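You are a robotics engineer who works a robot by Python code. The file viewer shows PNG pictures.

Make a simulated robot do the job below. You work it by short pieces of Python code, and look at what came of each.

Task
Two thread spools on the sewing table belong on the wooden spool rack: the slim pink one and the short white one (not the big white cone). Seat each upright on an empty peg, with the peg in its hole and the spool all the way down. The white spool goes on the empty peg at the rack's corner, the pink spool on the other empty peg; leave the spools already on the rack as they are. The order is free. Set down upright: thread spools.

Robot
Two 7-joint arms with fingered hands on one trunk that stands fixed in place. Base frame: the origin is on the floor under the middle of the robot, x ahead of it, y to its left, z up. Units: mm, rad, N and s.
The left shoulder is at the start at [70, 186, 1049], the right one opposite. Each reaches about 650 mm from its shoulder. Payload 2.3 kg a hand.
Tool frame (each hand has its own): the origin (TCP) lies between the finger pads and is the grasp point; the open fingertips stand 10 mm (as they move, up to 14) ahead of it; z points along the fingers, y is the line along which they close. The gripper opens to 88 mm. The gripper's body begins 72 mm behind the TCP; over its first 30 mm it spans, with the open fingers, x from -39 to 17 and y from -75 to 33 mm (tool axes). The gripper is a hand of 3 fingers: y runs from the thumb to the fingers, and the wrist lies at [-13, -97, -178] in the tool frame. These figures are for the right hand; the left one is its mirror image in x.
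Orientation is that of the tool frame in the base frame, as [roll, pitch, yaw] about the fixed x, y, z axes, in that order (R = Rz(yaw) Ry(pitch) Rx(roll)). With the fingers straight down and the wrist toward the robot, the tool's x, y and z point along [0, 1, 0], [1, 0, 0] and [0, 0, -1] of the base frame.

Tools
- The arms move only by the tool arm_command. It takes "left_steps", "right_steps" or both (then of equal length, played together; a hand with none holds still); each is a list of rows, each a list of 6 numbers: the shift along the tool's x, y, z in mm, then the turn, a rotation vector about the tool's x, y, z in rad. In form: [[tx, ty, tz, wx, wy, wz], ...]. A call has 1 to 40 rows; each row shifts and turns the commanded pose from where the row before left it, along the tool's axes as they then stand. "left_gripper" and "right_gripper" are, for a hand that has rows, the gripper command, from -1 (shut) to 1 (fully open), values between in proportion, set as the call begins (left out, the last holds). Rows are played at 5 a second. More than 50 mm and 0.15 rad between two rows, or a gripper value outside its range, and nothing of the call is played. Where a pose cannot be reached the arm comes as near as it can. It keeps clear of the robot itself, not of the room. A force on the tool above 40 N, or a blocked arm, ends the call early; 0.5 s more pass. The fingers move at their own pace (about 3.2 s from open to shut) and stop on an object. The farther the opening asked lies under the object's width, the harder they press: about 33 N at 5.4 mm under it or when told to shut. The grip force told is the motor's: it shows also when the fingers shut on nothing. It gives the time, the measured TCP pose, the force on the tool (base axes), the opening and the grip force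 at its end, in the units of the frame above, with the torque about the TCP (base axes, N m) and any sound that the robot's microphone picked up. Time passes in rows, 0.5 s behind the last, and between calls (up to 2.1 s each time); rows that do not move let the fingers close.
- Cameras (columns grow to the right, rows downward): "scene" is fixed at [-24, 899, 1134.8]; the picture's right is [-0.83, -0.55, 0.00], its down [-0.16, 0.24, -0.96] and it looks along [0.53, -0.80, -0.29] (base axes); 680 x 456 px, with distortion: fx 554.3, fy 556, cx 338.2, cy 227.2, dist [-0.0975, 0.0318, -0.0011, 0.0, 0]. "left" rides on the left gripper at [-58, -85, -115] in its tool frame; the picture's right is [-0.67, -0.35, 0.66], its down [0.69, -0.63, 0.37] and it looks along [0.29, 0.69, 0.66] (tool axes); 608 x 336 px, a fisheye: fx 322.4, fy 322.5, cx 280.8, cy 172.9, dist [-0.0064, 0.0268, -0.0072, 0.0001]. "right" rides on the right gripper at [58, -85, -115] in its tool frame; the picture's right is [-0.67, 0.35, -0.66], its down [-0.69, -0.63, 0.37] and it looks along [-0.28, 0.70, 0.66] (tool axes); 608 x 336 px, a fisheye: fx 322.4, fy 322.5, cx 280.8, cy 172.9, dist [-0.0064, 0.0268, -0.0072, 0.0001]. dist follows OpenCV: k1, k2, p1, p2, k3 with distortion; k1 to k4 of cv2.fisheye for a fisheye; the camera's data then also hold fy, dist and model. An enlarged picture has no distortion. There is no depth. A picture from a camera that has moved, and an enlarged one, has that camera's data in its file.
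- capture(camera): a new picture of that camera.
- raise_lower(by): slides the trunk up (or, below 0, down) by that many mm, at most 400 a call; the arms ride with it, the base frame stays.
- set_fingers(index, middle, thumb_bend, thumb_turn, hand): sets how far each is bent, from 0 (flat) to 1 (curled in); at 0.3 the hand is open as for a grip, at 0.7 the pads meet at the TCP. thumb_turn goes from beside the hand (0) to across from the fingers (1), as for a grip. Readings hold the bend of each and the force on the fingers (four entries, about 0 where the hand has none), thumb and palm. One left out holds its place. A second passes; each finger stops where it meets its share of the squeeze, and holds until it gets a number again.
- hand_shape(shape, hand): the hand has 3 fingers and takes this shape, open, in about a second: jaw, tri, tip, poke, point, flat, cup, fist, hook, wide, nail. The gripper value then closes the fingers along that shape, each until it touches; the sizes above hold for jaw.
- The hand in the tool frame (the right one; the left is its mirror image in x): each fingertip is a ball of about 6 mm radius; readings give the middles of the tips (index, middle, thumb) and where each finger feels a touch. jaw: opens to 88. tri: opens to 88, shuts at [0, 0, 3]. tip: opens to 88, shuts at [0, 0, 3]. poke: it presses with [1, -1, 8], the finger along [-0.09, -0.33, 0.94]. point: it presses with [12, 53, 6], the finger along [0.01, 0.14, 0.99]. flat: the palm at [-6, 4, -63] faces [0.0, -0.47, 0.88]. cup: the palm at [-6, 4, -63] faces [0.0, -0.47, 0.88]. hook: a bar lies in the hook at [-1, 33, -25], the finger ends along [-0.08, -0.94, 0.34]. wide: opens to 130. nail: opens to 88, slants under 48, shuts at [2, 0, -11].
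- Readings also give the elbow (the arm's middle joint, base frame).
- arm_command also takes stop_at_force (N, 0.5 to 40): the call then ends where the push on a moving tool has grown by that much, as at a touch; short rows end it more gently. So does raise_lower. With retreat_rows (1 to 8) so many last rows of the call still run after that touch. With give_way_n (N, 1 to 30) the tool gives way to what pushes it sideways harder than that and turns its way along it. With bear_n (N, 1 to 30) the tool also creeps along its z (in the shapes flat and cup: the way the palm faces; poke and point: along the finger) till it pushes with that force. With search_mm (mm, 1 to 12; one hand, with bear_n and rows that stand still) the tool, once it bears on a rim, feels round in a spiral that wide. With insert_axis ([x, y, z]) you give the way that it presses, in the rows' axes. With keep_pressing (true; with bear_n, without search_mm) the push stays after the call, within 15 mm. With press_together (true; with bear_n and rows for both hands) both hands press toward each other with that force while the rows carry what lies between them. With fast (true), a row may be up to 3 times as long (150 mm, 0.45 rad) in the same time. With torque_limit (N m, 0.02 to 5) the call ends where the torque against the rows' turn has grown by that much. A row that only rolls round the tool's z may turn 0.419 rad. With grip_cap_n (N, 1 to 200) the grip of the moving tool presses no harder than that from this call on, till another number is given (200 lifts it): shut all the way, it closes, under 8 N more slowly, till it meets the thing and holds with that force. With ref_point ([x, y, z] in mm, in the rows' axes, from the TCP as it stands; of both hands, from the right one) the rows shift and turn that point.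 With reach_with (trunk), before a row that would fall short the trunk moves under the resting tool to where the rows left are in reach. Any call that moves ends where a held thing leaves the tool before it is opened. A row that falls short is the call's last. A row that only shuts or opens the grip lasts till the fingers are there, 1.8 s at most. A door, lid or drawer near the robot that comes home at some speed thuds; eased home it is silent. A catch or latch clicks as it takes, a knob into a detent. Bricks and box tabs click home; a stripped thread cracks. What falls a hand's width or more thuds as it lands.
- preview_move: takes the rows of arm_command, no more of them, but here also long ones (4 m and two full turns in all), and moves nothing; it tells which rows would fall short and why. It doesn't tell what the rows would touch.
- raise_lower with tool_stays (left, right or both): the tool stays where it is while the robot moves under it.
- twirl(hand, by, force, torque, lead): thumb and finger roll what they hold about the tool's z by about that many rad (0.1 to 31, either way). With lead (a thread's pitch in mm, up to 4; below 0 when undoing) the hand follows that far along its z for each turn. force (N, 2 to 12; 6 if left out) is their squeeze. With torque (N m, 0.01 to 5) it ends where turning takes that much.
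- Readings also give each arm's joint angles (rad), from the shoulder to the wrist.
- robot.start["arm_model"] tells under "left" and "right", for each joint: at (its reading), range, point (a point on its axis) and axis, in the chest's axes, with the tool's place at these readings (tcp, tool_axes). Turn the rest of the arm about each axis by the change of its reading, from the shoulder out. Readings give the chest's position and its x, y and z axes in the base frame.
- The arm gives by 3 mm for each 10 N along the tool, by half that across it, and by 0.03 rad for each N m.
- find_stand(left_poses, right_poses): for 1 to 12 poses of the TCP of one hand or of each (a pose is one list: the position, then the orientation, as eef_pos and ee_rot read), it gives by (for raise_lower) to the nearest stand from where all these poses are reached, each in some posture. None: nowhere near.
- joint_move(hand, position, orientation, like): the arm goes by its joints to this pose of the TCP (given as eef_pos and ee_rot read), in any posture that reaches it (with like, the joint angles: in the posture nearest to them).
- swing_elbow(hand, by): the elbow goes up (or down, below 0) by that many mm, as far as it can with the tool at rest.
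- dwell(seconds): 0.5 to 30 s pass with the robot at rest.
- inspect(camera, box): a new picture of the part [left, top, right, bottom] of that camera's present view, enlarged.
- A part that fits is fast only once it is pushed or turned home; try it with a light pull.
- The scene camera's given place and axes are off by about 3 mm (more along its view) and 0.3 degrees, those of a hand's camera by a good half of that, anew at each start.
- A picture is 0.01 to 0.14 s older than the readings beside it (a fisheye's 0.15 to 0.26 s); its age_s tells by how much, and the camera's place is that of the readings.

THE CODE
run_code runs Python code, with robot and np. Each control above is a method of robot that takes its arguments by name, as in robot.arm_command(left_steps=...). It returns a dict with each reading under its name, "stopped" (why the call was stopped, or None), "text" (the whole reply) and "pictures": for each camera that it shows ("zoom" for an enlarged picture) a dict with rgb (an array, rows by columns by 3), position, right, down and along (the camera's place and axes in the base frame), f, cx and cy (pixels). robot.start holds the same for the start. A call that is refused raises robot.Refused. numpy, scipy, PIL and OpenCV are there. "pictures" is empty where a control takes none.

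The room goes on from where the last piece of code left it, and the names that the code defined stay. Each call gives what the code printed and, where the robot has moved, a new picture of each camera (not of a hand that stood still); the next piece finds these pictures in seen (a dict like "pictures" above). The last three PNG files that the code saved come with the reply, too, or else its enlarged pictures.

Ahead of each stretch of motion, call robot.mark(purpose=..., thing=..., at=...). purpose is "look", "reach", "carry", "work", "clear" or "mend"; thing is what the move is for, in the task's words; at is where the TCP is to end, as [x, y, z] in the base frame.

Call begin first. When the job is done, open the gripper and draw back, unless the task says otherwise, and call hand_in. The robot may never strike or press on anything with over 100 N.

Request:
begin()

```text
The code runs in /workdir/runs/start0.
time_s: 0.0
left_eef_pos: [318.5, 333.5, 937.9]
left_ee_rot: [-3.14, 0.002, 1.57]
left_force: [-0.4, 1.0, 0.0]
left_wrist_torque: [-0.02, 0.04, 0.01]
left_finger_gap: 87.8
left_grip_force: 0.1
left_shape: jaw
left_bend: [0.3, 0.3, 0.3, 0.97]
left_finger forces: [0.1, 0.1, 0.0, 0.1, 0.0, 0.1]
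left_fingertips: [[-4.8, 48.6, 2.7], [8.3, 49.6, 2.8], [-0.3, -49.9, 1.4]]
left_joint angles: [2.71, -0.087, -1.012, 2.279, -1.669, 0.883, 1.127]
left_elbow: [178.6, 186.3, 1251.4]
right_eef_pos: [322.4, 63.8, 967.3]
right_ee_rot: [-3.139, 0.002, 1.57]
right_force: [0.3, 0.1, 0.5]
right_wrist_torque: [-0.02, 0.03, -0.01]
right_finger_gap: 87.5
right_grip_force: 0.0
right_shape: jaw
right_bend: [0.3, 0.3, 0.3, 0.97]
right_finger forces: [0.0, 0.0, 0.0, 0.0, 0.0, 0.0]
right_fingertips: [[5.5, 48.4, 0.8], [-9.1, 50.5, 2.1], [0.0, -50.1, 0.7]]
right_joint angles: [2.466, -0.063, 1.319, 1.883, 1.733, 1.246, -1.253]
right_elbow: [216.5, -148.1, 1220.2]
trunk travel left (down, up): [-607.0, 233.0]
chest position: [2.9, 2.1, 1049.0]
chest axes: [[1.0, 0.0004, -0.0035], [-0.0004, 1.0, -0.0021], [0.0035, 0.0021, 1.0]]
at 0 s; pictures: scene, right, left
```

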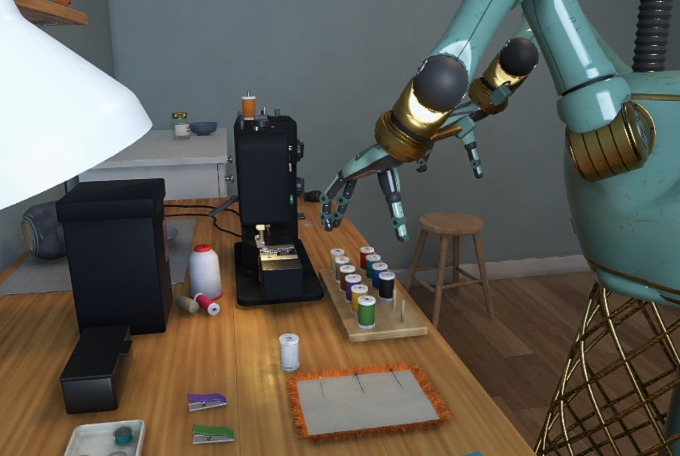

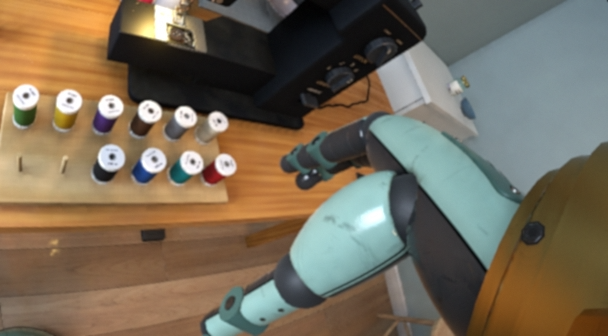

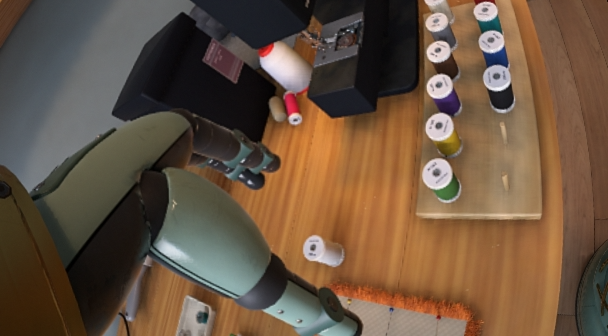

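```python
from PIL import Image
import cv2
print(robot.start.keys())
for k,v in robot.start['pictures'].items():
    print(k,{a:(b if a!='rgb' else b.shape) for a,b in v.items()})
print(robot.start['arm_model'])
Z={}
Z['s_rack']=robot.inspect(camera='scene',box=[310,235,440,350])
Z['s_pink']=robot.inspect(camera='scene',box=[150,230,270,330])
Z['s_white']=robot.inspect(camera='scene',box=[240,310,340,390])
for k,v in Z.items():
    print(v['text']); print({a:(b if a!='rgb' else b.shape) for a,b in v['pictures']['zoom'].items()})
```

```text
dict_keys(['stopped', 'text', 'time_s', 'left_eef_pos', 'left_ee_rot', 'left_force', 'left_wrist_torque', 'left_finger_gap', 'left_grip_force', 'left_shape', 'left_bend', 'left_finger forces', 'left_fingertips', 'left_joint angles', 'left_elbow', 'right_eef_pos', 'right_ee_rot', 'right_force', 'right_wrist_torque', 'right_finger_gap', 'right_grip_force', 'right_shape', 'right_bend', 'right_finger forces', 'right_fingertips', 'right_joint angles', 'right_elbow', 'trunk travel left (down, up)', 'chest position', 'chest axes', 'pictures', 'arm_model'])
scene {'position': array([ -24. ,  899. , 1134.8]), 'right': array([-0.8324, -0.5541,  0.    ]), 'down': array([-0.1588,  0.2385, -0.9581]), 'along': array([ 0.5309, -0.7975, -0.2865]), 'f': 554.3, 'cx': 338.2, 'cy': 227.2, 'fy': 556.0, 'dist': array([-0.0975,  0.0318, -0.0011,  0.    ,  0.    ]), 'model': 'radial', 'age_s': 0.038, 'rgb': (456, 680, 3)}
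right {'position': array([ 238.4,  120.9, 1082.6]), 'right': array([ 0.3501, -0.6686,  0.6561]), 'down': array([-0.6299, -0.6865, -0.3634]), 'along': array([ 0.6934, -0.2861, -0.6614]), 'f': 322.4, 'cx': 280.8, 'cy': 172.9, 'fy': 322.5, 'dist': array([-0.0064,  0.0268, -0.0072,  0.0001]), 'model': 'fisheye', 'age_s': 0.189, 'rgb': (336, 608, 3)}
left {'position': array([ 232.3,  273.9, 1053.5]), 'right': array([-0.3495, -0.6716, -0.6533]), 'down': array([-0.6302,  0.6845, -0.3666]), 'along': array([ 0.6933,  0.2835, -0.6625]), 'f': 322.4, 'cx': 280.8, 'cy': 172.9, 'fy': 322.5, 'dist': array([-0.0064,  0.0268, -0.0072,  0.0001]), 'model': 'fisheye', 'age_s': 0.217, 'rgb': (336, 608, 3)}
{'left': {'at': [2.71102, -0.08727, -1.01229, 2.27888, -1.66923, 0.88279, 1.12696], 'range': [[-1.15192, 2.96706], [-0.40143, 2.56563], [-2.56563, 2.56563], [0.03491, 2.51327], [-2.86234, 2.86234], [-2.00713, 2.00713], [-3.00197, 3.00197]], 'point': [[66.3, 130.0, 0.2], [66.3, 183.7, 0.3], [94.7, 177.6, 62.6], [172.6, 182.8, 204.3], [195.7, 241.2, 170.3], [213.1, 341.7, 69.2], [246.4, 341.8, 25.5]], 'axis': [[0.0, -1.0, -0.0021], [-0.9102, -0.0009, 0.4142], [-0.4126, 0.0892, -0.9065], [-0.7527, 0.527, 0.3944], [-0.1212, -0.6999, 0.7038], [-0.7178, -0.4279, -0.5492], [-0.6066, -0.0027, 0.795]], 'slides': [False, False, False, False, False, False, False], 'tcp': [311.0, 329.6, -108.0], 'tool_axes': [[-0.0003, 1.0, 0.0032], [1.0, 0.0003, 0.006], [0.006, 0.0032, -1.0]]}, 'right': {'at': [2.46615, -0.06231, 1.31947, 1.88373, 1.73294, 1.24547, -1.25297], 'range': [[-1.15192, 2.96706], [-0.40143, 2.56563], [-2.56563, 2.56563], [0.03491, 2.51327], [-2.86234, 2.86234], [-2.00713, 2.00713], [-3.00197, 3.00197]], 'point': [[66.3, -134.4, -0.3], [66.3, -188.2, -0.5], [109.0, -184.0, 53.2], [212.1, -152.0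, 173.7], [224.0, -82.9, 160.3], [218.0, 46.6, 98.4], [251.4, 46.7, 54.7]], 'axis': [[0.0, -1.0, -0.0021], [0.7826, 0.0013, -0.6225], [0.6213, 0.0607, 0.7812], [-0.7677, 0.247, 0.5913], [-0.0418, 0.9015, -0.4308], [-0.755, -0.3109, -0.5773], [0.6066, 0.0028, -0.795]], 'slides': [False, False, False, False, False, False, False], 'tcp': [316.0, 59.9, -78.8], 'tool_axes': [[-0.0004, 1.0, 0.0033], [1.0, 0.0004, 0.0061], [0.0061, 0.0033, -1.0]]}}
3.93 times; it has an f, cx and cy of its own
{'position': array([ -24. ,  899. , 1134.8]), 'right': array([-0.8324, -0.5541,  0.    ]), 'down': array([-0.1588,  0.2385, -0.9581]), 'along': array([ 0.5309, -0.7975, -0.2865]), 'f': 2180.9, 'cx': 193.8, 'cy': -30.7, 'age_s': 0.038, 'rgb': (455, 680, 3)}
4.50 times; it has an f, cx and cy of its own
{'position': array([ -24. ,  899. , 1134.8]), 'right': array([-0.8324, -0.5541,  0.    ]), 'down': array([-0.1588,  0.2385, -0.9581]), 'along': array([ 0.5309, -0.7975, -0.2865]), 'f': 2493.0, 'cx': 922.9, 'cy': -12.8, 'age_s': 0.038, 'rgb': (455, 680, 3)}
5.58 times; it has an f, cx and cy of its own
{'position': array([ -24. ,  899. , 1134.8]), 'right': array([-0.8324, -0.5541,  0.    ]), 'down': array([-0.1588,  0.2385, -0.9581]), 'along': array([ 0.5309, -0.7975, -0.2865]), 'f': 3094.7, 'cx': 612.4, 'cy': -462.2, 'age_s': 0.038, 'rgb': (455, 680, 3)}
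at 0 s; pictures: 002_zoom.png, 003_zoom.png, 004_zoom.png
```

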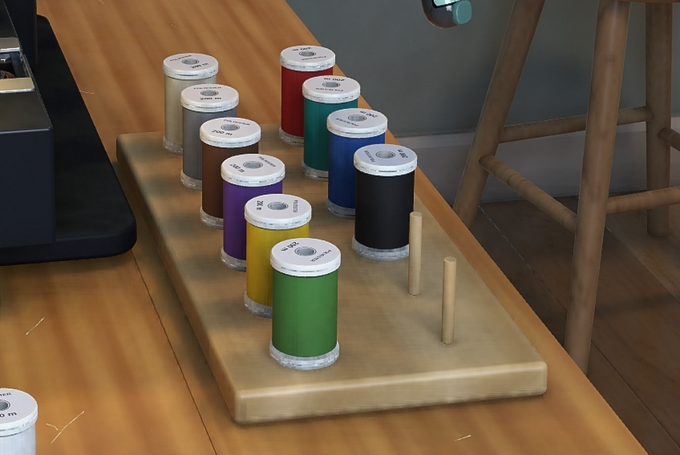

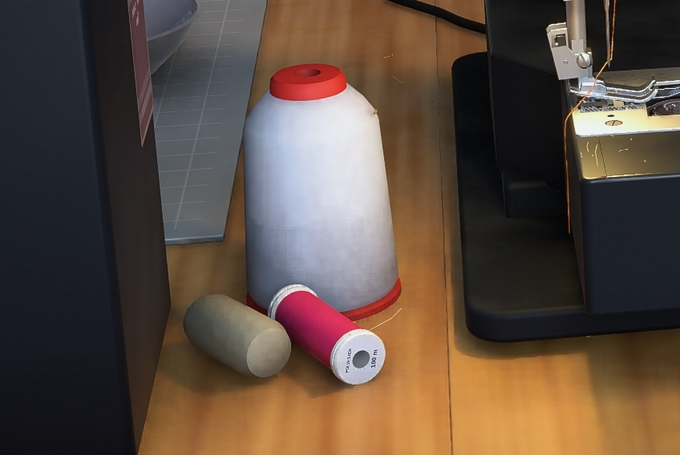

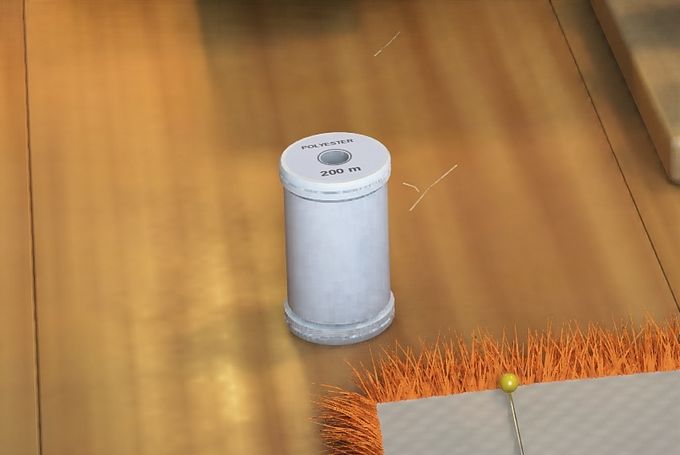

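```python
Z['l_rack']=robot.inspect(camera='left',box=[410,90,560,225])
Z['l_pink']=robot.inspect(camera='left',box=[245,50,335,140])
Z['l_white']=robot.inspect(camera='left',box=[280,220,370,285])
for k in ['l_rack','l_pink','l_white']:
    v=Z[k]
    print(v['text']); print({a:(b if a!='rgb' else b.shape) for a,b in v['pictures']['zoom'].items()})
```

```text
2.44 times; it has an f, cx and cy of its own
{'position': array([ 232.3,  273.9, 1053.5]), 'right': array([-0.3495, -0.6716, -0.6533]), 'down': array([-0.6302,  0.6845, -0.3666]), 'along': array([ 0.6933,  0.2835, -0.6625]), 'f': 786.2, 'cx': -333.5, 'cy': 357.4, 'age_s': 0.217, 'rgb': (608, 608, 3)}
6.23 times; it has an f, cx and cy of its own
{'position': array([ 232.3,  273.9, 1053.5]), 'right': array([-0.3495, -0.6716, -0.6533]), 'down': array([-0.6302,  0.6845, -0.3666]), 'along': array([ 0.6933,  0.2835, -0.6625]), 'f': 2010.1, 'cx': 242.3, 'cy': 813.5, 'age_s': 0.217, 'rgb': (608, 608, 3)}
6.30 times; it has an f, cx and cy of its own
{'position': array([ 232.3,  273.9, 1053.5]), 'right': array([-0.3495, -0.6716, -0.6533]), 'down': array([-0.6302,  0.6845, -0.3666]), 'along': array([ 0.6933,  0.2835, -0.6625]), 'f': 2031.2, 'cx': 5.3, 'cy': -223.9, 'age_s': 0.217, 'rgb': (608, 608, 3)}
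at 0 s; pictures: 005_zoom.png, 006_zoom.png, 007_zoom.png
```

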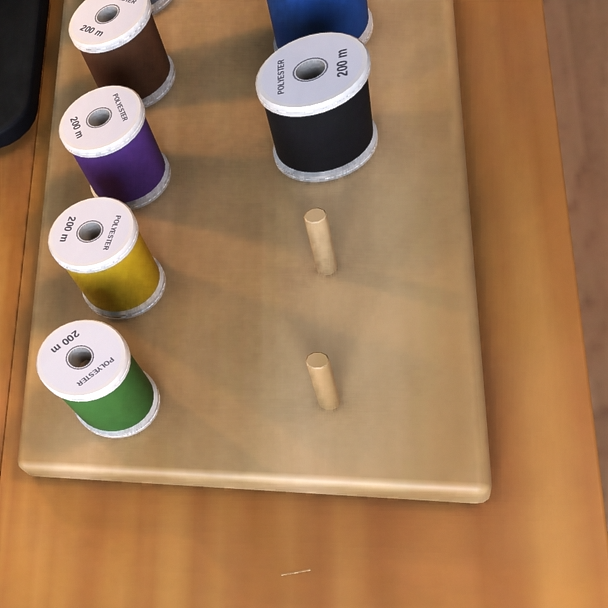

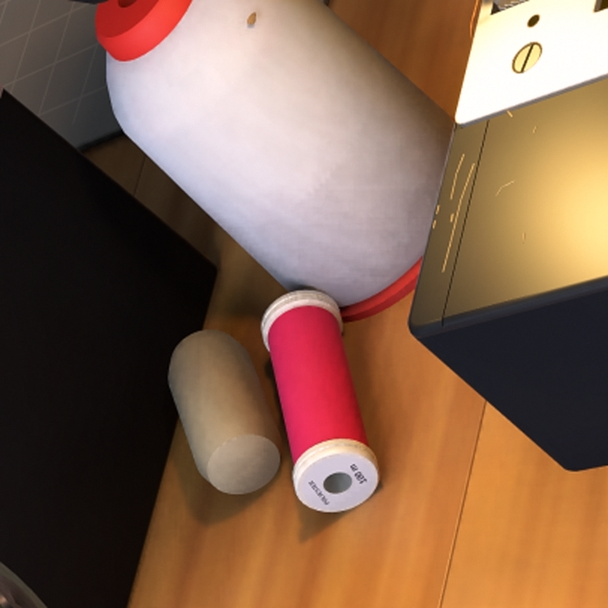

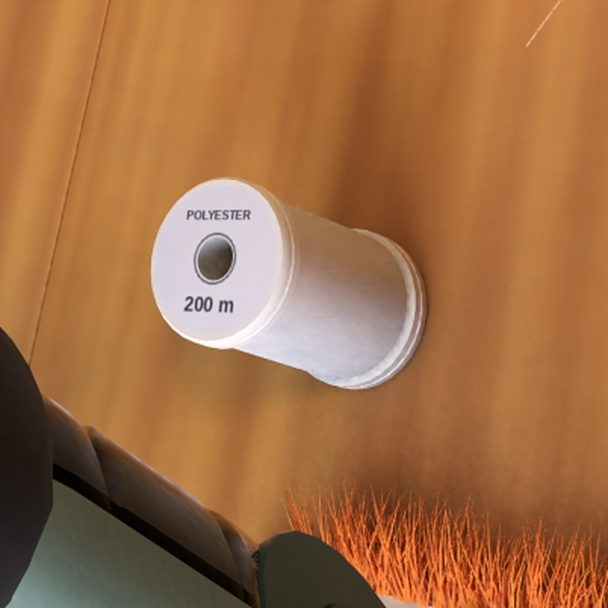

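```python
Z['r_rack']=robot.inspect(camera='right',box=[0,75,140,210])
Z['s_pegs']=robot.inspect(camera='scene',box=[350,285,430,340])
Z['s_hand']=robot.inspect(camera='scene',box=[300,100,500,260])
for k in ['r_rack','s_pegs','s_hand']:
    v=Z[k]
    print(v['text']); print({a:(b if a!='rgb' else b.shape) for a,b in v['pictures']['zoom'].items()})
```

```text
2.49 times; it has an f, cx and cy of its own
{'position': array([ 238.4,  120.9, 1082.6]), 'right': array([ 0.3501, -0.6686,  0.6561]), 'down': array([-0.6299, -0.6865, -0.3634]), 'along': array([ 0.6934, -0.2861, -0.6614]), 'f': 803.8, 'cx': 984.2, 'cy': 412.6, 'age_s': 0.189, 'rgb': (608, 608, 3)}
8.19 times; it has an f, cx and cy of its own
{'position': array([ -24. ,  899. , 1134.8]), 'right': array([-0.8324, -0.5541,  0.    ]), 'down': array([-0.1588,  0.2385, -0.9581]), 'along': array([ 0.5309, -0.7975, -0.2865]), 'f': 4542.4, 'cx': -87.7, 'cy': -473.1, 'age_s': 0.038, 'rgb': (455, 680, 3)}
2.82 times; it has an f, cx and cy of its own
{'position': array([ -24. ,  899. , 1134.8]), 'right': array([-0.8324, -0.5541,  0.    ]), 'down': array([-0.1588,  0.2385, -0.9581]), 'along': array([ 0.5309, -0.7975, -0.2865]), 'f': 1564.6, 'cx': 162.8, 'cy': 362.0, 'age_s': 0.038, 'rgb': (455, 680, 3)}
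at 0 s; pictures: 008_zoom.png, 009_zoom.png, 010_zoom.png
```

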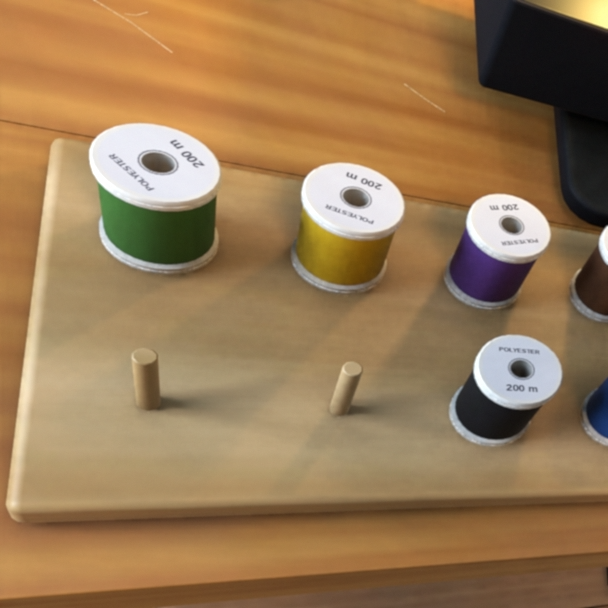

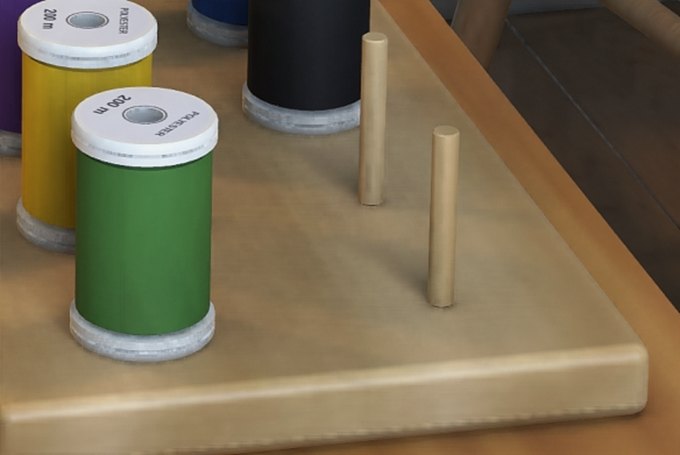

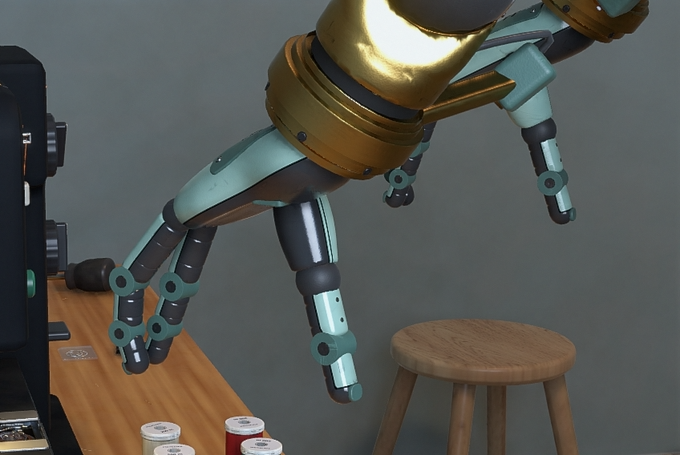

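```python
from scipy.spatial.transform import Rotation as Rot
np.set_printoptions(precision=2,suppress=True,linewidth=160)
def P(k): return Z[k]['pictures']['zoom']
def ray(p,u,v):
    if 'dist' in p and p.get('model')=='fisheye':
        K=np.array([[p['f'],0,p['cx']],[0,p['fy'],p['cy']],[0,0,1.]])
        x,y=cv2.fisheye.undistortPoints(np.array([[[u,v]]],float),K,np.array(p['dist'],float))[0,0]
    elif 'dist' in p:
        K=np.array([[p['f'],0,p['cx']],[0,p['fy'],p['cy']],[0,0,1.]])
        x,y=cv2.undistortPoints(np.array([[[u,v]]],float),K,np.array(p['dist'],float))[0,0]
    else:
        x=(u-p['cx'])/p['f']; y=(v-p['cy'])/p['f']
    d=x*np.array(p['right'])+y*np.array(p['down'])+np.array(p['along'])
    return np.array(p['position'],float),d/np.linalg.norm(d)
def proj(p,X):
    X=np.atleast_2d(np.array(X,float))-p['position']
    c=np.stack([X@p['right'],X@p['down'],X@p['along']],1)
    if 'dist' in p:
        K=np.array([[p['f'],0,p['cx']],[0,p['fy'],p['cy']],[0,0,1.]])
        if p['model']=='fisheye':
            return cv2.fisheye.projectPoints(c[None],np.zeros(3),np.zeros(3),K,np.array(p['dist'],float))[0][0]
        return cv2.projectPoints(c,np.zeros(3),np.zeros(3),K,np.array(p['dist'],float))[0][:,0]
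    return np.stack([p['cx']+p['f']*c[:,0]/c[:,2],p['cy']+p['f']*c[:,1]/c[:,2]],1)
def tri(obs):
    A=np.zeros((3,3));b=np.zeros(3);rs=[]
    for p,u,v in obs:
        if isinstance(p,str): p=P(p)
        o,d=ray(p,u,v);M=np.eye(3)-np.outer(d,d);A+=M;b+=M@o;rs.append((o,M))
    X=np.linalg.solve(A,b)
    return X,np.array([np.linalg.norm(M@(X-o)) for o,M in rs])
def onz(p,u,v,z):
    if isinstance(p,str): p=P(p)
    o,d=ray(p,u,v);return o+d*(z-o[2])/d[2]
pts={
'pegC_top':[('s_pegs',446,131),('l_rack',317.5,360),('r_rack',144.5,356.5)],
'pegC_bot':[('s_pegs',441,302),('l_rack',329,403),('r_rack',148,403)],
'pegB_top':[('s_pegs',375,36),('l_rack',315.5,215.5),('r_rack',352,369)],
'pegB_bot':[('s_pegs',371,201),('l_rack',326.5,269),('r_rack',339,409)],
'green':[('s_pegs',145,115),('l_rack',79.5,356.5),('r_rack',157,162.5)],
'yellow':[('s_pegs',87,20),('l_rack',90,231.5),('r_rack',356,197)],
'purple':[('s_rack',253,165),('l_rack',99,117),('r_rack',511,225)],
'black':[('s_rack',385,155),('l_rack',310.5,69),('r_rack',521.5,369)],
'white_top':[('s_white',335,157),('l_white',214.5,258)],
'pink_end':[('s_pink',361,359),('l_pink',337.5,483)],
'tan_end':[('s_pink',269,353),('l_pink',244,464)],
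'cone_top':[('s_pink',308,73),('l_pink',127,-2)],
}
for k,o in pts.items():
    print(k,*tri(o), tri(o[1:])[0] if len(o)>2 else '')
```

```text
pegC_top [316.61 218.   797.15] [3.31 1.89 2.84] [316.19 217.88 803.84]
pegC_bot [316.44 218.26 763.15] [3.36 1.72 2.95] [316.2  218.2  770.15]
pegB_top [347.62 186.9  797.65] [3.45 2.1  2.76] [346.55 187.37 804.41]
pegB_bot [347.72 186.96 763.35] [3.64 1.94 3.02] [346.88 187.49 770.61]
green [356.24 257.86 805.69] [3.59 2.05 2.53] [355.27 257.07 811.8 ]
yellow [387.36 226.7  805.99] [3.72 2.03 2.68] [385.87 226.44 812.05]
purple [418.19 195.59 806.35] [3.97 2.51 2.57] [415.87 195.83 812.97]
black [378.95 155.69 805.91] [3.78 2.46 2.81] [377.05 156.79 813.1 ]
white_top [392.61 393.73 790.82] [2.64 2.64] 
pink_end [590.65 337.7  758.67] [3.2 3.2] 
tan_end [620.45 353.16 759.5 ] [3.35 3.35] 
cone_top [656.09 293.17 841.29] [3.51 3.51]
at 0 s; pictures: none, as the robot has not moved
```

```python
Z['s_left']=robot.inspect(camera='scene',box=[0,0,340,230])
Z['s_mid']=robot.inspect(camera='scene',box=[30,160,340,420])
Z['l_mid']=robot.inspect(camera='left',box=[100,0,430,190])
for k in ['s_left','s_mid','l_mid']:
    v=Z[k]
    print(v['text']); print({a:(b if a!='rgb' else b.shape) for a,b in v['pictures']['zoom'].items()})
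```

```text
1.90 times; it has an f, cx and cy of its own
{'position': array([ -24. ,  899. , 1134.8]), 'right': array([-0.83, -0.55,  0.  ]), 'down': array([-0.16,  0.24, -0.96]), 'along': array([ 0.53, -0.8 , -0.29]), 'f': 1051.8, 'cx': 674.4, 'cy': 449.4, 'age_s': 0.038, 'rgb': (455, 680, 3)}
1.69 times; it has an f, cx and cy of its own
{'position': array([ -24. ,  899. , 1134.8]), 'right': array([-0.83, -0.55,  0.  ]), 'down': array([-0.16,  0.24, -0.96]), 'along': array([ 0.53, -0.8 , -0.29]), 'f': 938.1, 'cx': 609.8, 'cy': 116.3, 'age_s': 0.038, 'rgb': (455, 680, 3)}
1.49 times; it has an f, cx and cy of its own
{'position': array([ 232.3,  273.9, 1053.5]), 'right': array([-0.35, -0.67, -0.65]), 'down': array([-0.63,  0.68, -0.37]), 'along': array([ 0.69,  0.28, -0.66]), 'f': 481.7, 'cx': 339.2, 'cy': 451.7, 'age_s': 0.217, 'rgb': (608, 608, 3)}
at 0 s; pictures: 011_zoom.png, 012_zoom.png, 013_zoom.png
```

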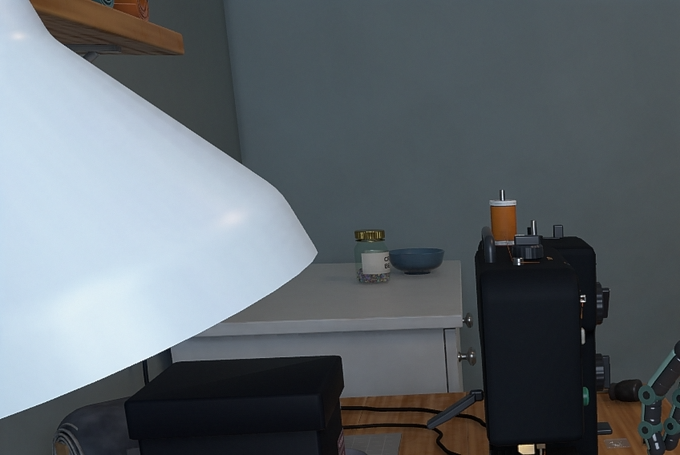

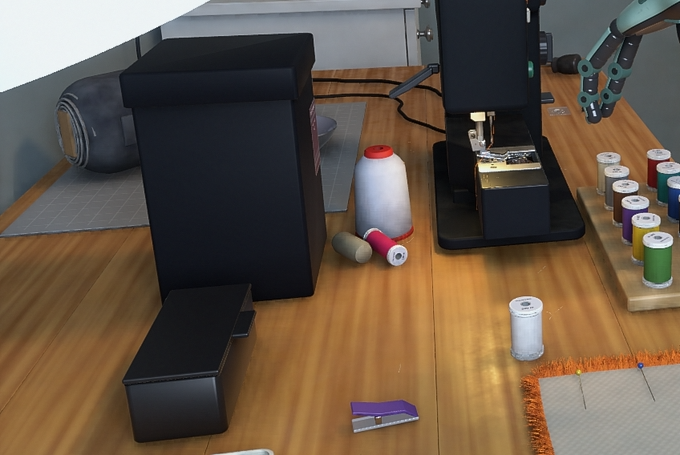

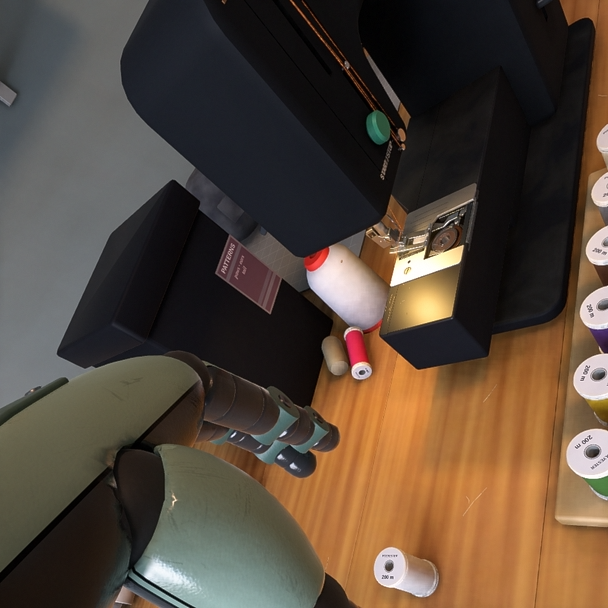

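```python
from scipy.optimize import least_squares
pts.update({
'cone_top':[('s_mid',378,149),('l_mid',313,252)],
'box_tr_near':[('s_mid',296,67),('l_mid',58,353)],
'box_tr_far':[('s_mid',312,34),('l_mid',173,180)],
'bed_fl':[('s_pink',583,181),('l_pink',413,331)],
'screw':[('s_pink',614,123),('l_pink',527.5,58)],
'rack_c1':[('s_pegs',643,347),('l_rack',487,487),('r_rack',9,510)],
})
def corr(p,x):
    q=dict(p);Rm=Rot.from_rotvec(x[3:6]).as_matrix()
    q['position']=np.array(p['position'])+x[:3]
    for a in ['right','down','along']: q[a]=Rm@np.array(p[a])
    return q
good=['pegC_top','pegC_bot','pegB_top','pegB_bot','green','yellow','purple','black','white_top','pink_end','screw']
ci={'s':0,'l':1,'r':2}
def res(x):
    r=[]
    for c,(sp,sr) in enumerate([(2.5,0.004),(1.4,0.0025),(1.4,0.0025)]):
        r+=list(x[6*c:6*c+3]/sp)+list(x[6*c+3:6*c+6]/sr)
    for i,k in enumerate(good):
        X=x[18+3*i:21+3*i]
        for n,u,v in pts[k]:
            p=corr(P(n),x[6*ci[n[0]]:6*ci[n[0]]+6])
            r+=list((proj(p,X)[0]-[u,v])/(1.0 if 'bot' not in k else 2))
    return np.array(r)
x0=np.concatenate([np.zeros(18)]+[tri(pts[k])[0] for k in good])
s=least_squares(res,x0);print(s.cost,s.x[:18].reshape(3,6)*[1,1,1,1000,1000,1000])
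CX={c:s.x[6*i:6*i+6] for c,i in ci.items()}
def PC(n): return corr(P(n),CX[n[0]])
U=np.array([1,-1,0])/2**.5;V=np.array([1,1,0])/2**.5
def uv(X): return np.array([X@U,X@V,X[2]])
W={}
for k,o in pts.items():
    X,e=tri([(PC(n),u,v) for n,u,v in o]);W[k]=X
    print(k,X,e,'uv',uv(X))
# table height from the white spool's foot
for z in [745,748,751,754]:
    print(z,onz(PC('s_white'),340,346,z)-W['white_top'],onz(PC('l_white'),424,332,z)-W['white_top'])
```

```text
3.7946110450773443 [[ 1.84 -0.21  1.63 -1.91 -3.31  1.08]
 [ 0.28  0.92 -1.1   0.35  0.13  1.55]
 [-0.86 -0.85  0.59 -0.43  0.69 -0.45]]
pegC_top [316.89 218.44 800.08] [0.01 0.1  0.09] uv [ 69.62 378.53 800.08]
pegC_bot [316.73 218.67 766.35] [0.11 0.2  0.25] uv [ 69.34 378.59 766.35]
pegB_top [347.79 187.55 800.43] [0.08 0.08 0.04] uv [113.31 378.54 800.43]
pegB_bot [347.87 187.6  766.45] [0.19 0.19 0.28] uv [113.33 378.64 766.45]
green [356.39 258.13 808.22] [0.03 0.14 0.13] uv [ 69.48 434.53 808.22]
yellow [387.49 227.15 808.36] [0.04 0.14 0.09] uv [113.38 434.62 808.36]
purple [418.37 196.16 808.55] [0.04 0.17 0.14] uv [157.13 434.54 808.55]
black [379.11 156.46 808.43] [0.05 0.09 0.06] uv [157.44 378.7  808.43]
white_top [392.85 394.22 794.28] [0. 0.] uv [ -0.97 556.54 794.28]
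pink_end [589.93 339.22 762.37] [0.04 0.04] uv [177.28 657.01 762.37]
tan_end [619.75 354.63 763.09] [0.05 0.05] uv [187.47 688.99 763.09]
cone_top [660.72 291.47 842.59] [0.77 0.77] uv [261.1  673.3  842.59]
box_tr_near [566.5  451.05 977.51] [7.7 7.7] uv [ 81.64 719.51 977.51]
box_tr_far [699.45 327.17 960.03] [0.35 0.35] uv [263.24 725.93 960.03]
bed_fl [519.83 297.28 830.53] [0.22 0.22] uv [157.37 577.78 830.53]
screw [545.62 250.84 832.94] [0.05 0.05] uv [208.44 563.18 832.94]
rack_c1 [278.47 213.2  765.7 ] [0.49 0.35 0.46] uv [ 46.16 347.66 765.7 ]
745 [ -0.33   0.65 -49.28] [ -6.77  -5.21 -49.28]
748 [ -3.51   4.51 -46.28] [ -8.26  -6.32 -46.28]
751 [ -6.69   8.37 -43.28] [ -9.76  -7.43 -43.28]
754 [ -9.86  12.23 -40.28] [-11.26  -8.55 -40.28]
at 0 s; pictures: none, as the robot has not moved
```

```python
ZT=752.3
for n,(u,v) in dict(box_bot_near=(312,296),box_bot_far=(324,245),box_bot_left=(164,303),mbase_l=(438,248),mbase_r=(586,236),mbase_lfar=(433,147),tray1=(229,431),tray2=(135,443),tray3=(254,335),cush1=(527,372),cush2=(679,355),clip=(418,420)).items():
    X=onz(PC('s_mid'),u,v,ZT);print(n,X,uv(X))
print('box far bottom',uv(onz(PC('l_pink'),216,272,ZT)),uv(onz(PC('l_pink'),128,606,ZT)))
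Z['s_pink2']=robot.inspect(camera='scene',box=[165,275,235,325])
Z['l_pink2']=robot.inspect(camera='left',box=[262,82,312,132])
Z['r_mid']=robot.inspect(camera='right',box=[60,0,330,130])
for k in ['s_pink2','l_pink2','r_mid']:
    v=Z[k]
    print(v['text']); print({a:(b if a!='rgb' else b.shape) for a,b in v['pictures']['zoom'].items()})
```

```text
box_bot_near [609.48 424.4  752.3 ] [130.88 731.06 752.3 ]
box_bot_far [686.94 346.21 752.3 ] [240.93 730.55 752.3 ]
box_bot_left [705.86 503.8  752.3 ] [142.87 855.36 752.3 ]
mbase_l [587.93 289.19 752.3 ] [211.24 620.22 752.3 ]
mbase_r [483.57 185.35 752.3 ] [210.88 473.   752.3 ]
mbase_lfar [814.33  61.38 752.3 ] [532.42 619.22 752.3 ]
tray1 [497.89 585.49 752.3 ] [-61.94 766.06 752.3 ]
tray2 [538.39 628.18 752.3 ] [-63.49 824.89 752.3 ]
tray3 [593.97 495.17 752.3 ] [ 69.86 770.14 752.3 ]
cush1 [375.49 416.21 752.3 ] [-28.79 559.82 752.3 ]
cush2 [292.28 331.93 752.3 ] [-28.04 441.38 752.3 ]
clip [400.14 505.54 752.3 ] [-74.53 640.42 752.3 ]
box far bottom [259.8  732.09 752.3 ] [159.87 730.88 752.3 ]
8.95 times; it has an f, cx and cy of its own
{'position': array([ -24. ,  899. , 1134.8]), 'right': array([-0.83, -0.55,  0.  ]), 'down': array([-0.16,  0.24, -0.96]), 'along': array([ 0.53, -0.8 , -0.29]), 'f': 4960.9, 'cx': 1588.8, 'cy': -428.9, 'age_s': 0.038, 'rgb': (455, 680, 3)}
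7.04 times; it has an f, cx and cy of its own
{'position': array([ 232.3,  273.9, 1053.5]), 'right': array([-0.35, -0.67, -0.65]), 'down': array([-0.63,  0.68, -0.37]), 'along': array([ 0.69,  0.28, -0.66]), 'f': 2268.1, 'cx': 258.7, 'cy': 777.5, 'age_s': 0.217, 'rgb': (608, 608, 3)}
1.73 times; it has an f, cx and cy of its own
{'position': array([ 238.4,  120.9, 1082.6]), 'right': array([ 0.35, -0.67,  0.66]), 'down': array([-0.63, -0.69, -0.36]), 'along': array([ 0.69, -0.29, -0.66]), 'f': 556.8, 'cx': 512.8, 'cy': 542.1, 'age_s': 0.189, 'rgb': (608, 608, 3)}
at 0 s; pictures: 014_zoom.png, 015_zoom.png, 016_zoom.png
```

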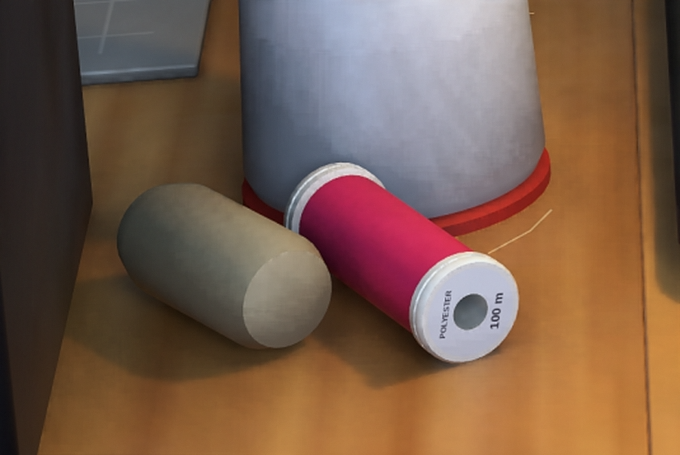

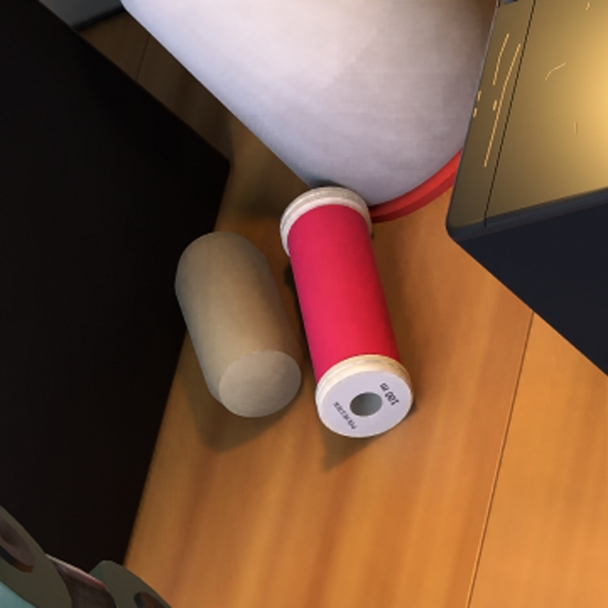

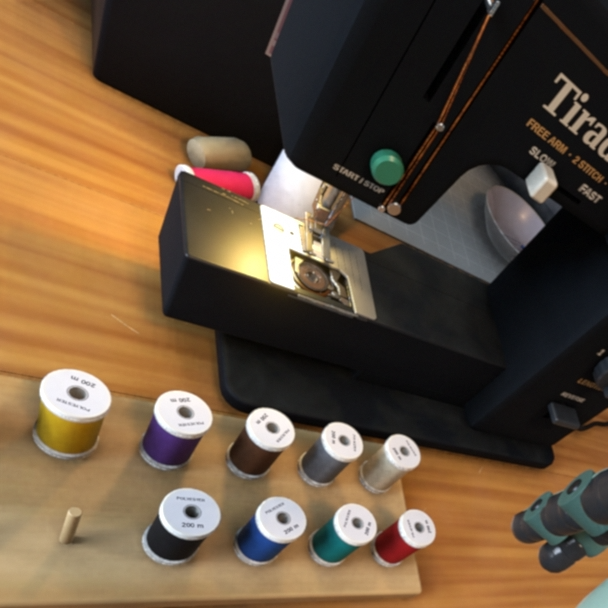

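```python
def XY(u,v,z): return u*U+v*V+np.array([0,0,z])
def circ(c,a,r,n=60):
    a=np.array(a,float);a/=np.linalg.norm(a)
    e=np.cross(a,[0,0,1.]) if abs(a[2])<.9 else np.cross(a,[1.,0,0]);e/=np.linalg.norm(e);f=np.cross(a,e)
    t=np.linspace(0,2*np.pi,n)
    return np.array(c)+r*(np.outer(np.cos(t),e)+np.outer(np.sin(t),f))
def draw(p,curves,name=None,col=(0,255,0)):
    im=np.ascontiguousarray(p['rgb']).copy()
    for c in curves:
        q=proj(p,c)
        cv2.polylines(im,[np.round(q*16).astype(np.int32)],False,col,1,cv2.LINE_AA,4)
    if name: Image.fromarray(im).save(name)
    return im
def hull_d(p,P3,pix):
    h=cv2.convexHull(proj(p,P3).astype(np.float32))
    return [cv2.pointPolygonTest(h,(float(a),float(b)),True) for a,b in pix]
def pinkm(x):
    c=XY(x[0],x[1],x[2]);a=XY(np.cos(x[3]),np.sin(x[3]),0)
    return c,a,circ(c+a*.7,a,x[5],120),circ(c+a*(x[4]-.7),a,x[5],120)
def r2(x):
    c,a,c1,c2=pinkm(x);r=[]
    r+=list(proj(PC('s_pink2'),c)[0]-[470,312])+list(proj(PC('l_pink2'),c)[0]-[366,404])
    r+=hull_d(PC('s_pink2'),c1,[(519,303),(466,362),(504,342),(510,273)])
    r+=hull_d(PC('l_pink2'),c1,[(412,397),(362,437),(395,427),(331,428)])
    r+=hull_d(PC('s_pink2'),c2,[(284,220),(300,184),(338,162),(360,167)])
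    r+=hull_d(PC('l_pink2'),c2,[(280,229),(295,199),(328,186),(358,196)])
    return r
s2=least_squares(r2,[177,657,762,.3,57,10],diff_step=1e-4,x_scale=[1,1,1,.02,1,1]);print(s2.x,s2.cost)
pc,pa,c1,c2=pinkm(s2.x);print(pc,pa,uv(pc+pa*s2.x[4]))
def tanm(x):
    c=XY(x[0],x[1],x[2]);a=XY(np.cos(x[3]),np.sin(x[3]),0)
    return c,a,[circ(c,a,x[6]),circ(c+a*5,a,x[5]),circ(c+a*(x[4]-5),a,x[5]),circ(c+a*x[4],a,x[6])]
def r3(x):
    c,a,cs=tanm(x);r=[]
    r+=hull_d(PC('s_pink2'),cs[0],[(243,308),(331,295),(290,253),(283,347)])
    r+=hull_d(PC('l_pink2'),cs[0],[(220,386),(301,380),(262,350),(258,417)])
    r+=hull_d(PC('s_pink2'),np.vstack(cs),[(117,243),(140,198),(190,184),(250,209),(295,233),(140,288),(190,318),(230,340)])
    r+=hull_d(PC('l_pink2'),np.vstack(cs),[(175,285),(190,245),(222,231),(262,256),(280,302),(295,345),(190,335),(208,383)])
    return r
s3=least_squares(r3,[187,689,763,.3,45,11,9],diff_step=1e-4,x_scale=[1,1,1,.02,1,1,1]);print(s3.x,s3.cost)
tc,ta,tcs=tanm(s3.x);print(tc,ta)
pn=np.cross([0,0,1],pa)
print('tan in pink frame',[( (q-pc)@pa,(q-pc)@pn) for q in (tc,tc+ta*s3.x[4])])
cone=[circ([*W['cone_top'][:2],ZT+3],[0,0,1],29),circ([*W['cone_top'][:2],ZT+72],[0,0,1],24)]
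print('cone in pink frame',(W['cone_top']-pc)@pa,(W['cone_top']-pc)@pn)
for n in ['s_pink2','l_pink2','r_mid']: draw(PC(n),[c1,c2]+tcs+cone,'o_'+n+'.png')
```

```text
[177.17 656.99 762.28   0.48  56.15   9.72] 7.853868680357437
[589.84 339.28 762.28] [ 0.95 -0.3   0.  ] [226.88 683.11 762.28]
[186.92 688.97 763.26   0.61  42.3   10.61   8.9 ] 18.54263740161072
[619.34 355.   763.26] [ 0.98 -0.17  0.  ]
tan in pink frame [(np.float64(23.500061375040996), np.float64(23.77689055705247)), (np.float64(65.44979432466577), np.float64(29.172999568282794))]
cone in pink frame 81.88206972024688 -24.597584794620406
at 0 s; pictures: o_s_pink2.png, o_l_pink2.png, o_r_mid.png
```

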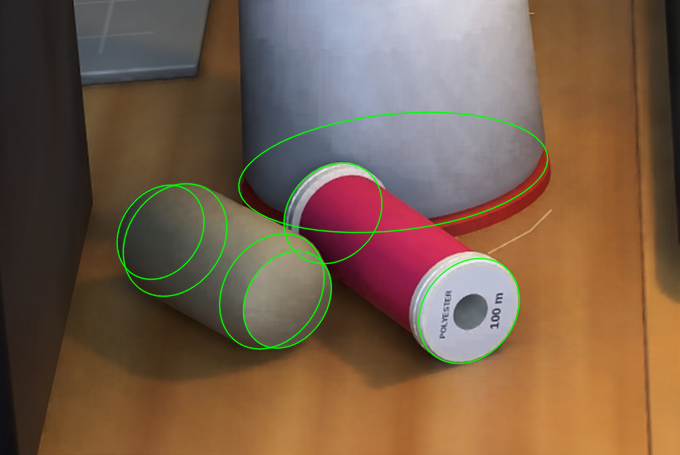

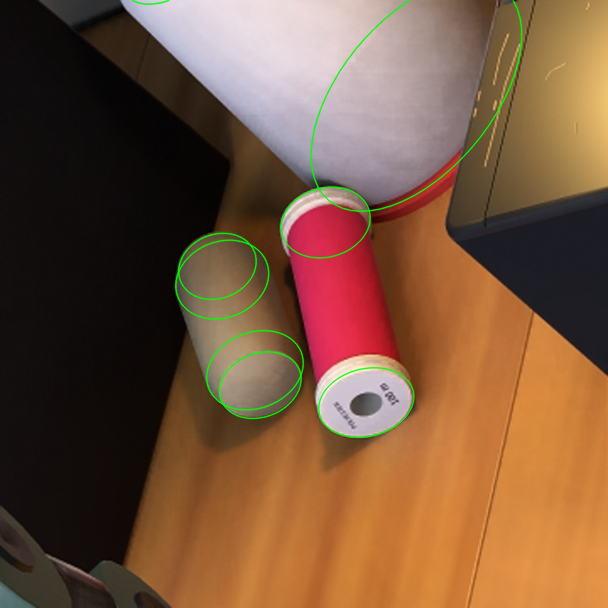

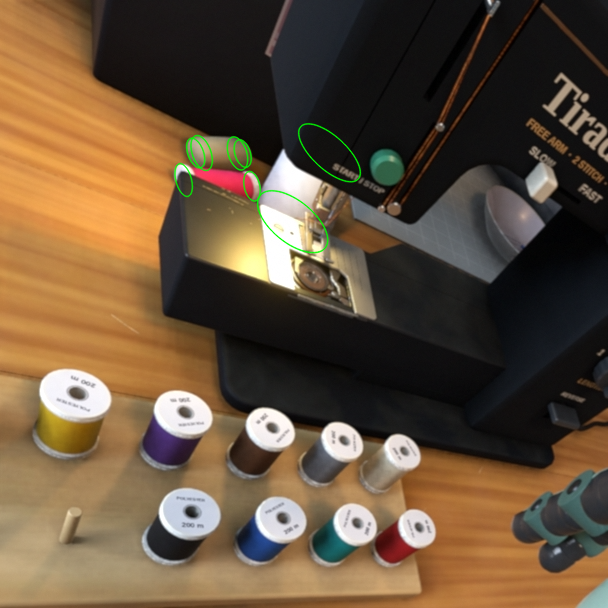

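```python
for k,o in dict(head_bl=[('s_mid',444,112),('l_mid',297,255),('r_mid',292,163)],
                btn=[('s_mid',531,70),('l_mid',380,128),('r_mid',388,168)],
                bed_fr=[('s_mid',549,184),('l_mid',452,318),('r_mid',160,238)],
                bed_frb=[('s_mid',548,239),('l_mid',488,357),('r_mid',165,315)],
                ).items():
    X,e=tri([(PC(n),u,v) for n,u,v in o]);W[k]=X;print(k,X,e,uv(X))
AM=robot.start['arm_model']['left']
q0=np.array(AM['at']);QR=np.array(AM['range']);JP=np.array(AM['point']);JA=np.array(AM['axis'])
def fk(q,zc=1049.):
    Rm=np.eye(3);t=np.zeros(3);ps=[]
    for i in range(7):
        ps.append(Rm@JP[i]+t)
        Ri=Rot.from_rotvec(JA[i]/np.linalg.norm(JA[i])*(q[i]-q0[i])).as_matrix()
        t=t+Rm@(JP[i]-Ri@JP[i]);Rm=Rm@Ri
    off=np.array([5.5,3,zc-1.5])
    return Rm@np.array(AM['tcp'])+t+off,Rm@np.array(AM['tool_axes']).T,np.array(ps)+off
print(fk(q0))
for e in [0.035,0.2,0.4,0.6,1,1.5,2,2.28,2.51]:
    q=q0.copy();q[3]=e;ps=fk(q)[2];print(e,np.linalg.norm(ps[5]-ps[1]))
# lamp rim ray
o,d=ray(PC('s_left'),317,251)
for t in [300,400,500,600,700]: print(t,o+d*t,proj(robot.start['pictures']['left'],o+d*t))
Z['s_hand2']=robot.inspect(camera='scene',box=[305,140,425,250])
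Z['s_hand3']=robot.inspect(camera='scene',box=[350,20,560,190])
Z['s_head']=robot.inspect(camera='scene',box=[200,90,340,310])
```

```text
head_bl [572.48 282.66 880.97] [11.17 19.26 27.67] [204.93 604.68 880.97]
btn [528.54 211.34 924.14] [0.5  0.48 0.59] [224.3  523.18 924.14]
bed_fr [468.55 260.69 836.29] [2.3  4.84 3.7 ] [146.98 515.65 836.29]
bed_frb [478.62 255.35 777.15] [1.2  0.45 1.07] [157.87 518.99 777.15]
(array([316.5, 332.6, 939.5]), array([[-0.  ,  1.  ,  0.01],
       [ 1.  ,  0.  ,  0.  ],
       [ 0.  ,  0.01, -1.  ]]), array([[  71.8,  133. , 1047.7],
       [  71.8,  186.7, 1047.8],
       [ 100.2,  180.6, 1110.1],
       [ 178.1,  185.8, 1251.8],
       [ 201.2,  244.2, 1217.8],
       [ 218.6,  344.7, 1116.7],
       [ 251.9,  344.8, 1073. ]]))
0.035 440.8327495025362
0.2 442.49674828007477
0.4 440.4850829579383
0.6 434.0793219507156
1 408.3863353662514
1.5 353.60942247443194
2 276.936452933442
2.28 226.19761591492747
2.51 181.23807417269433
300 [ 214.06  716.05 1107.99] [[-66.5  486.23]]
400 [ 292.8   655.14 1098.51] [[-64.96 405.67]]
500 [ 371.54  594.23 1089.02] [[-48.48 308.89]]
600 [ 450.28  533.32 1079.54] [[-14.74 206.79]]
700 [ 529.02  472.41 1070.06] [[ 30.81 115.2 ]]
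at 0 s; pictures: 017_zoom.png, 018_zoom.png, 019_zoom.png
```

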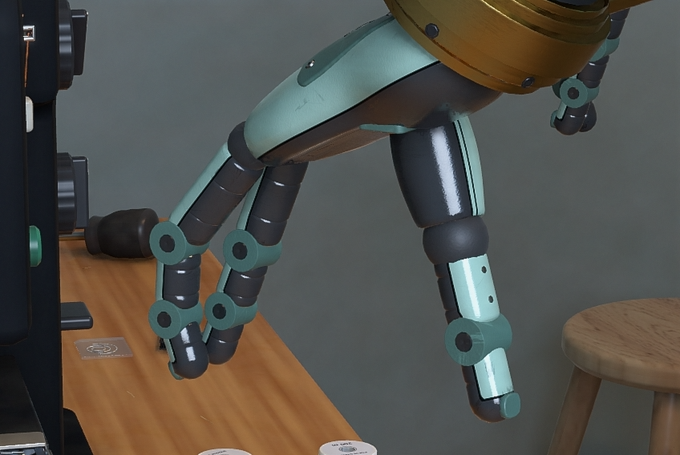

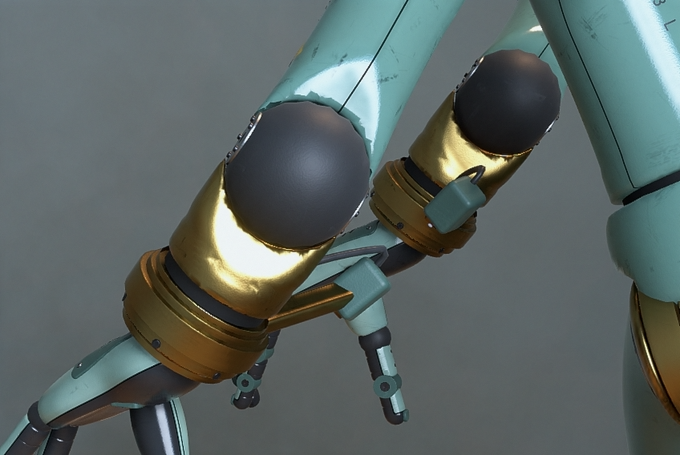

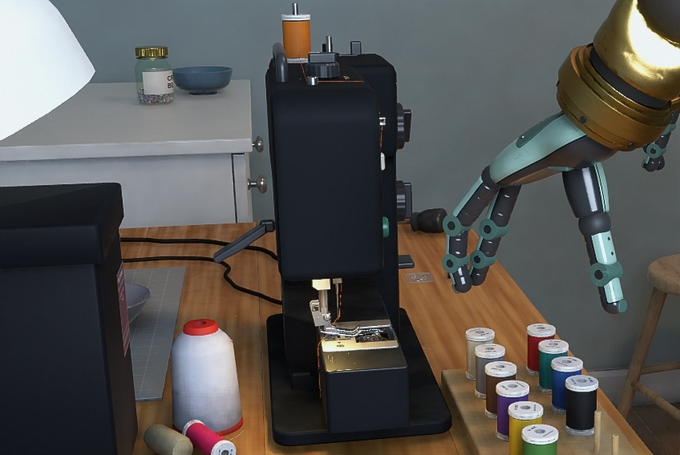

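```python
def onplane(p,u,v,n,c):
    o,d=ray(p,u,v);return o+d*(c-o@n)/(d@n)
for uu in [180,190,200,210]:
    print(uu,[uv(onplane(PC('s_head'),a,b,U,uu)) for a,b in [(281,279),(384,274),(272,100),(378,92)]])
    print('   r',[uv(onplane(PC('r_mid'),a,b,U,uu)) for a,b in [(272,57),(282,146)]],'l',[uv(onplane(PC('l_mid'),a,b,U,uu)) for a,b in [(123,85),(290,250)]])
BOX={'bed':((156,540),(514,580),(775,833)),'head':((192,560),(524,604),(880,1030)),'mbase':((208,535),(472,621),(752,768)),
     'box':((130,260),(730,860),(752,960)),'lid':((124,266),(724,866),(925,962)),'tray':((-64,72),(764,828),(752,800)),'rack':((45,312),(346,467),(752,767))}
def boxc(b):
    (u0,u1),(v0,v1),(z0,z1)=b;cs=[]
    for z in (z0,z1): cs.append(np.array([XY(u0,v0,z),XY(u1,v0,z),XY(u1,v1,z),XY(u0,v1,z),XY(u0,v0,z)]))
    for u in (u0,u1):
        for v in (v0,v1): cs.append(np.array([XY(u,v,z0),XY(u,v,z1)]))
    return cs
def pose(r): return np.array(r['left_eef_pos'],float),Rot.from_euler('xyz',r['left_ee_rot']).as_matrix()
p0,R0=pose(robot.start)
ax7=np.array([0,-.607,-.795]);j7=np.array([13,-64,-134.])
cs=[c for b in BOX.values() for c in boxc(b)]
hc=[p0+circ(j7+ax7*s_,ax7,r)@R0.T for s_,r in [(-33,33),(-27,39),(-8,39),(0,31),(55,33)]]
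draw(PC('s_head'),cs+hc,'a.png');draw(PC('r_mid'),cs,'b.png');draw(PC('l_mid'),cs,'c.png')
for nm,(a,b),xt in [('mtip',(189,358),8),('mdip',(175,318),10),('mpip',(178,242),12),('mmcp',(252,145),12),('itip',(222,345),-5),('idip',(228,310),-8),('ipip',(250,248),-11),('ttip',(490,400),0),('tip',(478,340),0),('tmcp',(456,242),0),('tbase',(432,130),0),('palm',(370,90),8)]:
    X=onplane(PC('s_hand2'),a,b,R0[:,0],p0@R0[:,0]+xt);print(nm,(X-p0)@R0)
```

```text
180 [array([180.  , 607.29, 899.29]), array([180.  , 530.11, 898.74]), array([ 180.  ,  606.87, 1032.37]), array([ 180.  ,  530.9 , 1036.12])]
   r [array([180.  , 587.17, 907.17]), array([180.  , 529.08, 904.2 ])] l [array([ 180.  ,  590.55, 1031.18]), array([180.  , 599.11, 910.54])]
190 [array([190.  , 607.14, 896.44]), array([190.  , 529.03, 895.88]), array([ 190.  ,  606.71, 1031.12]), array([ 190.  ,  529.83, 1034.92])]
   r [array([190.  , 621.67, 889.01]), array([190.  , 557.59, 885.73])] l [array([ 190.  ,  601.6 , 1030.17]), array([190.  , 610.57, 903.78])]
200 [array([200.  , 606.99, 893.59]), array([200.  , 527.95, 893.02]), array([ 200.  ,  606.55, 1029.87]), array([ 200.  ,  528.76, 1033.71])]
   r [array([200.  , 656.16, 870.85]), array([200.  , 586.09, 867.26])] l [array([ 200.  ,  612.64, 1029.16]), array([200.  , 622.02, 897.03])]
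210 [array([210.  , 606.84, 890.73]), array([210.  , 526.87, 890.16]), array([ 210.  ,  606.4 , 1028.61]), array([ 210.  ,  527.69, 1032.5 ])]
   r [array([210.  , 690.66, 852.68]), array([210.  , 614.59, 848.8 ])] l [array([ 210.  ,  623.68, 1028.15]), array([210.  , 633.47, 890.27])]
mtip [ 8.   46.24  0.75]
mdip [ 10.    49.95 -11.96]
mpip [ 12.    47.11 -36.7 ]
mmcp [ 12.    20.31 -69.32]
itip [-5.   42.71 -0.83]
idip [ -8.    42.41 -11.5 ]
ipip [-11.    36.15 -31.57]
ttip [ -0.   -53.59  -0.68]
tip [  0.   -49.19 -17.96]
tmcp [  0.   -41.3  -45.79]
tbase [ -0.   -32.76 -77.25]
palm [  8.   -16.96 -88.38]
at 0 s; pictures: a.png, b.png, c.png
```

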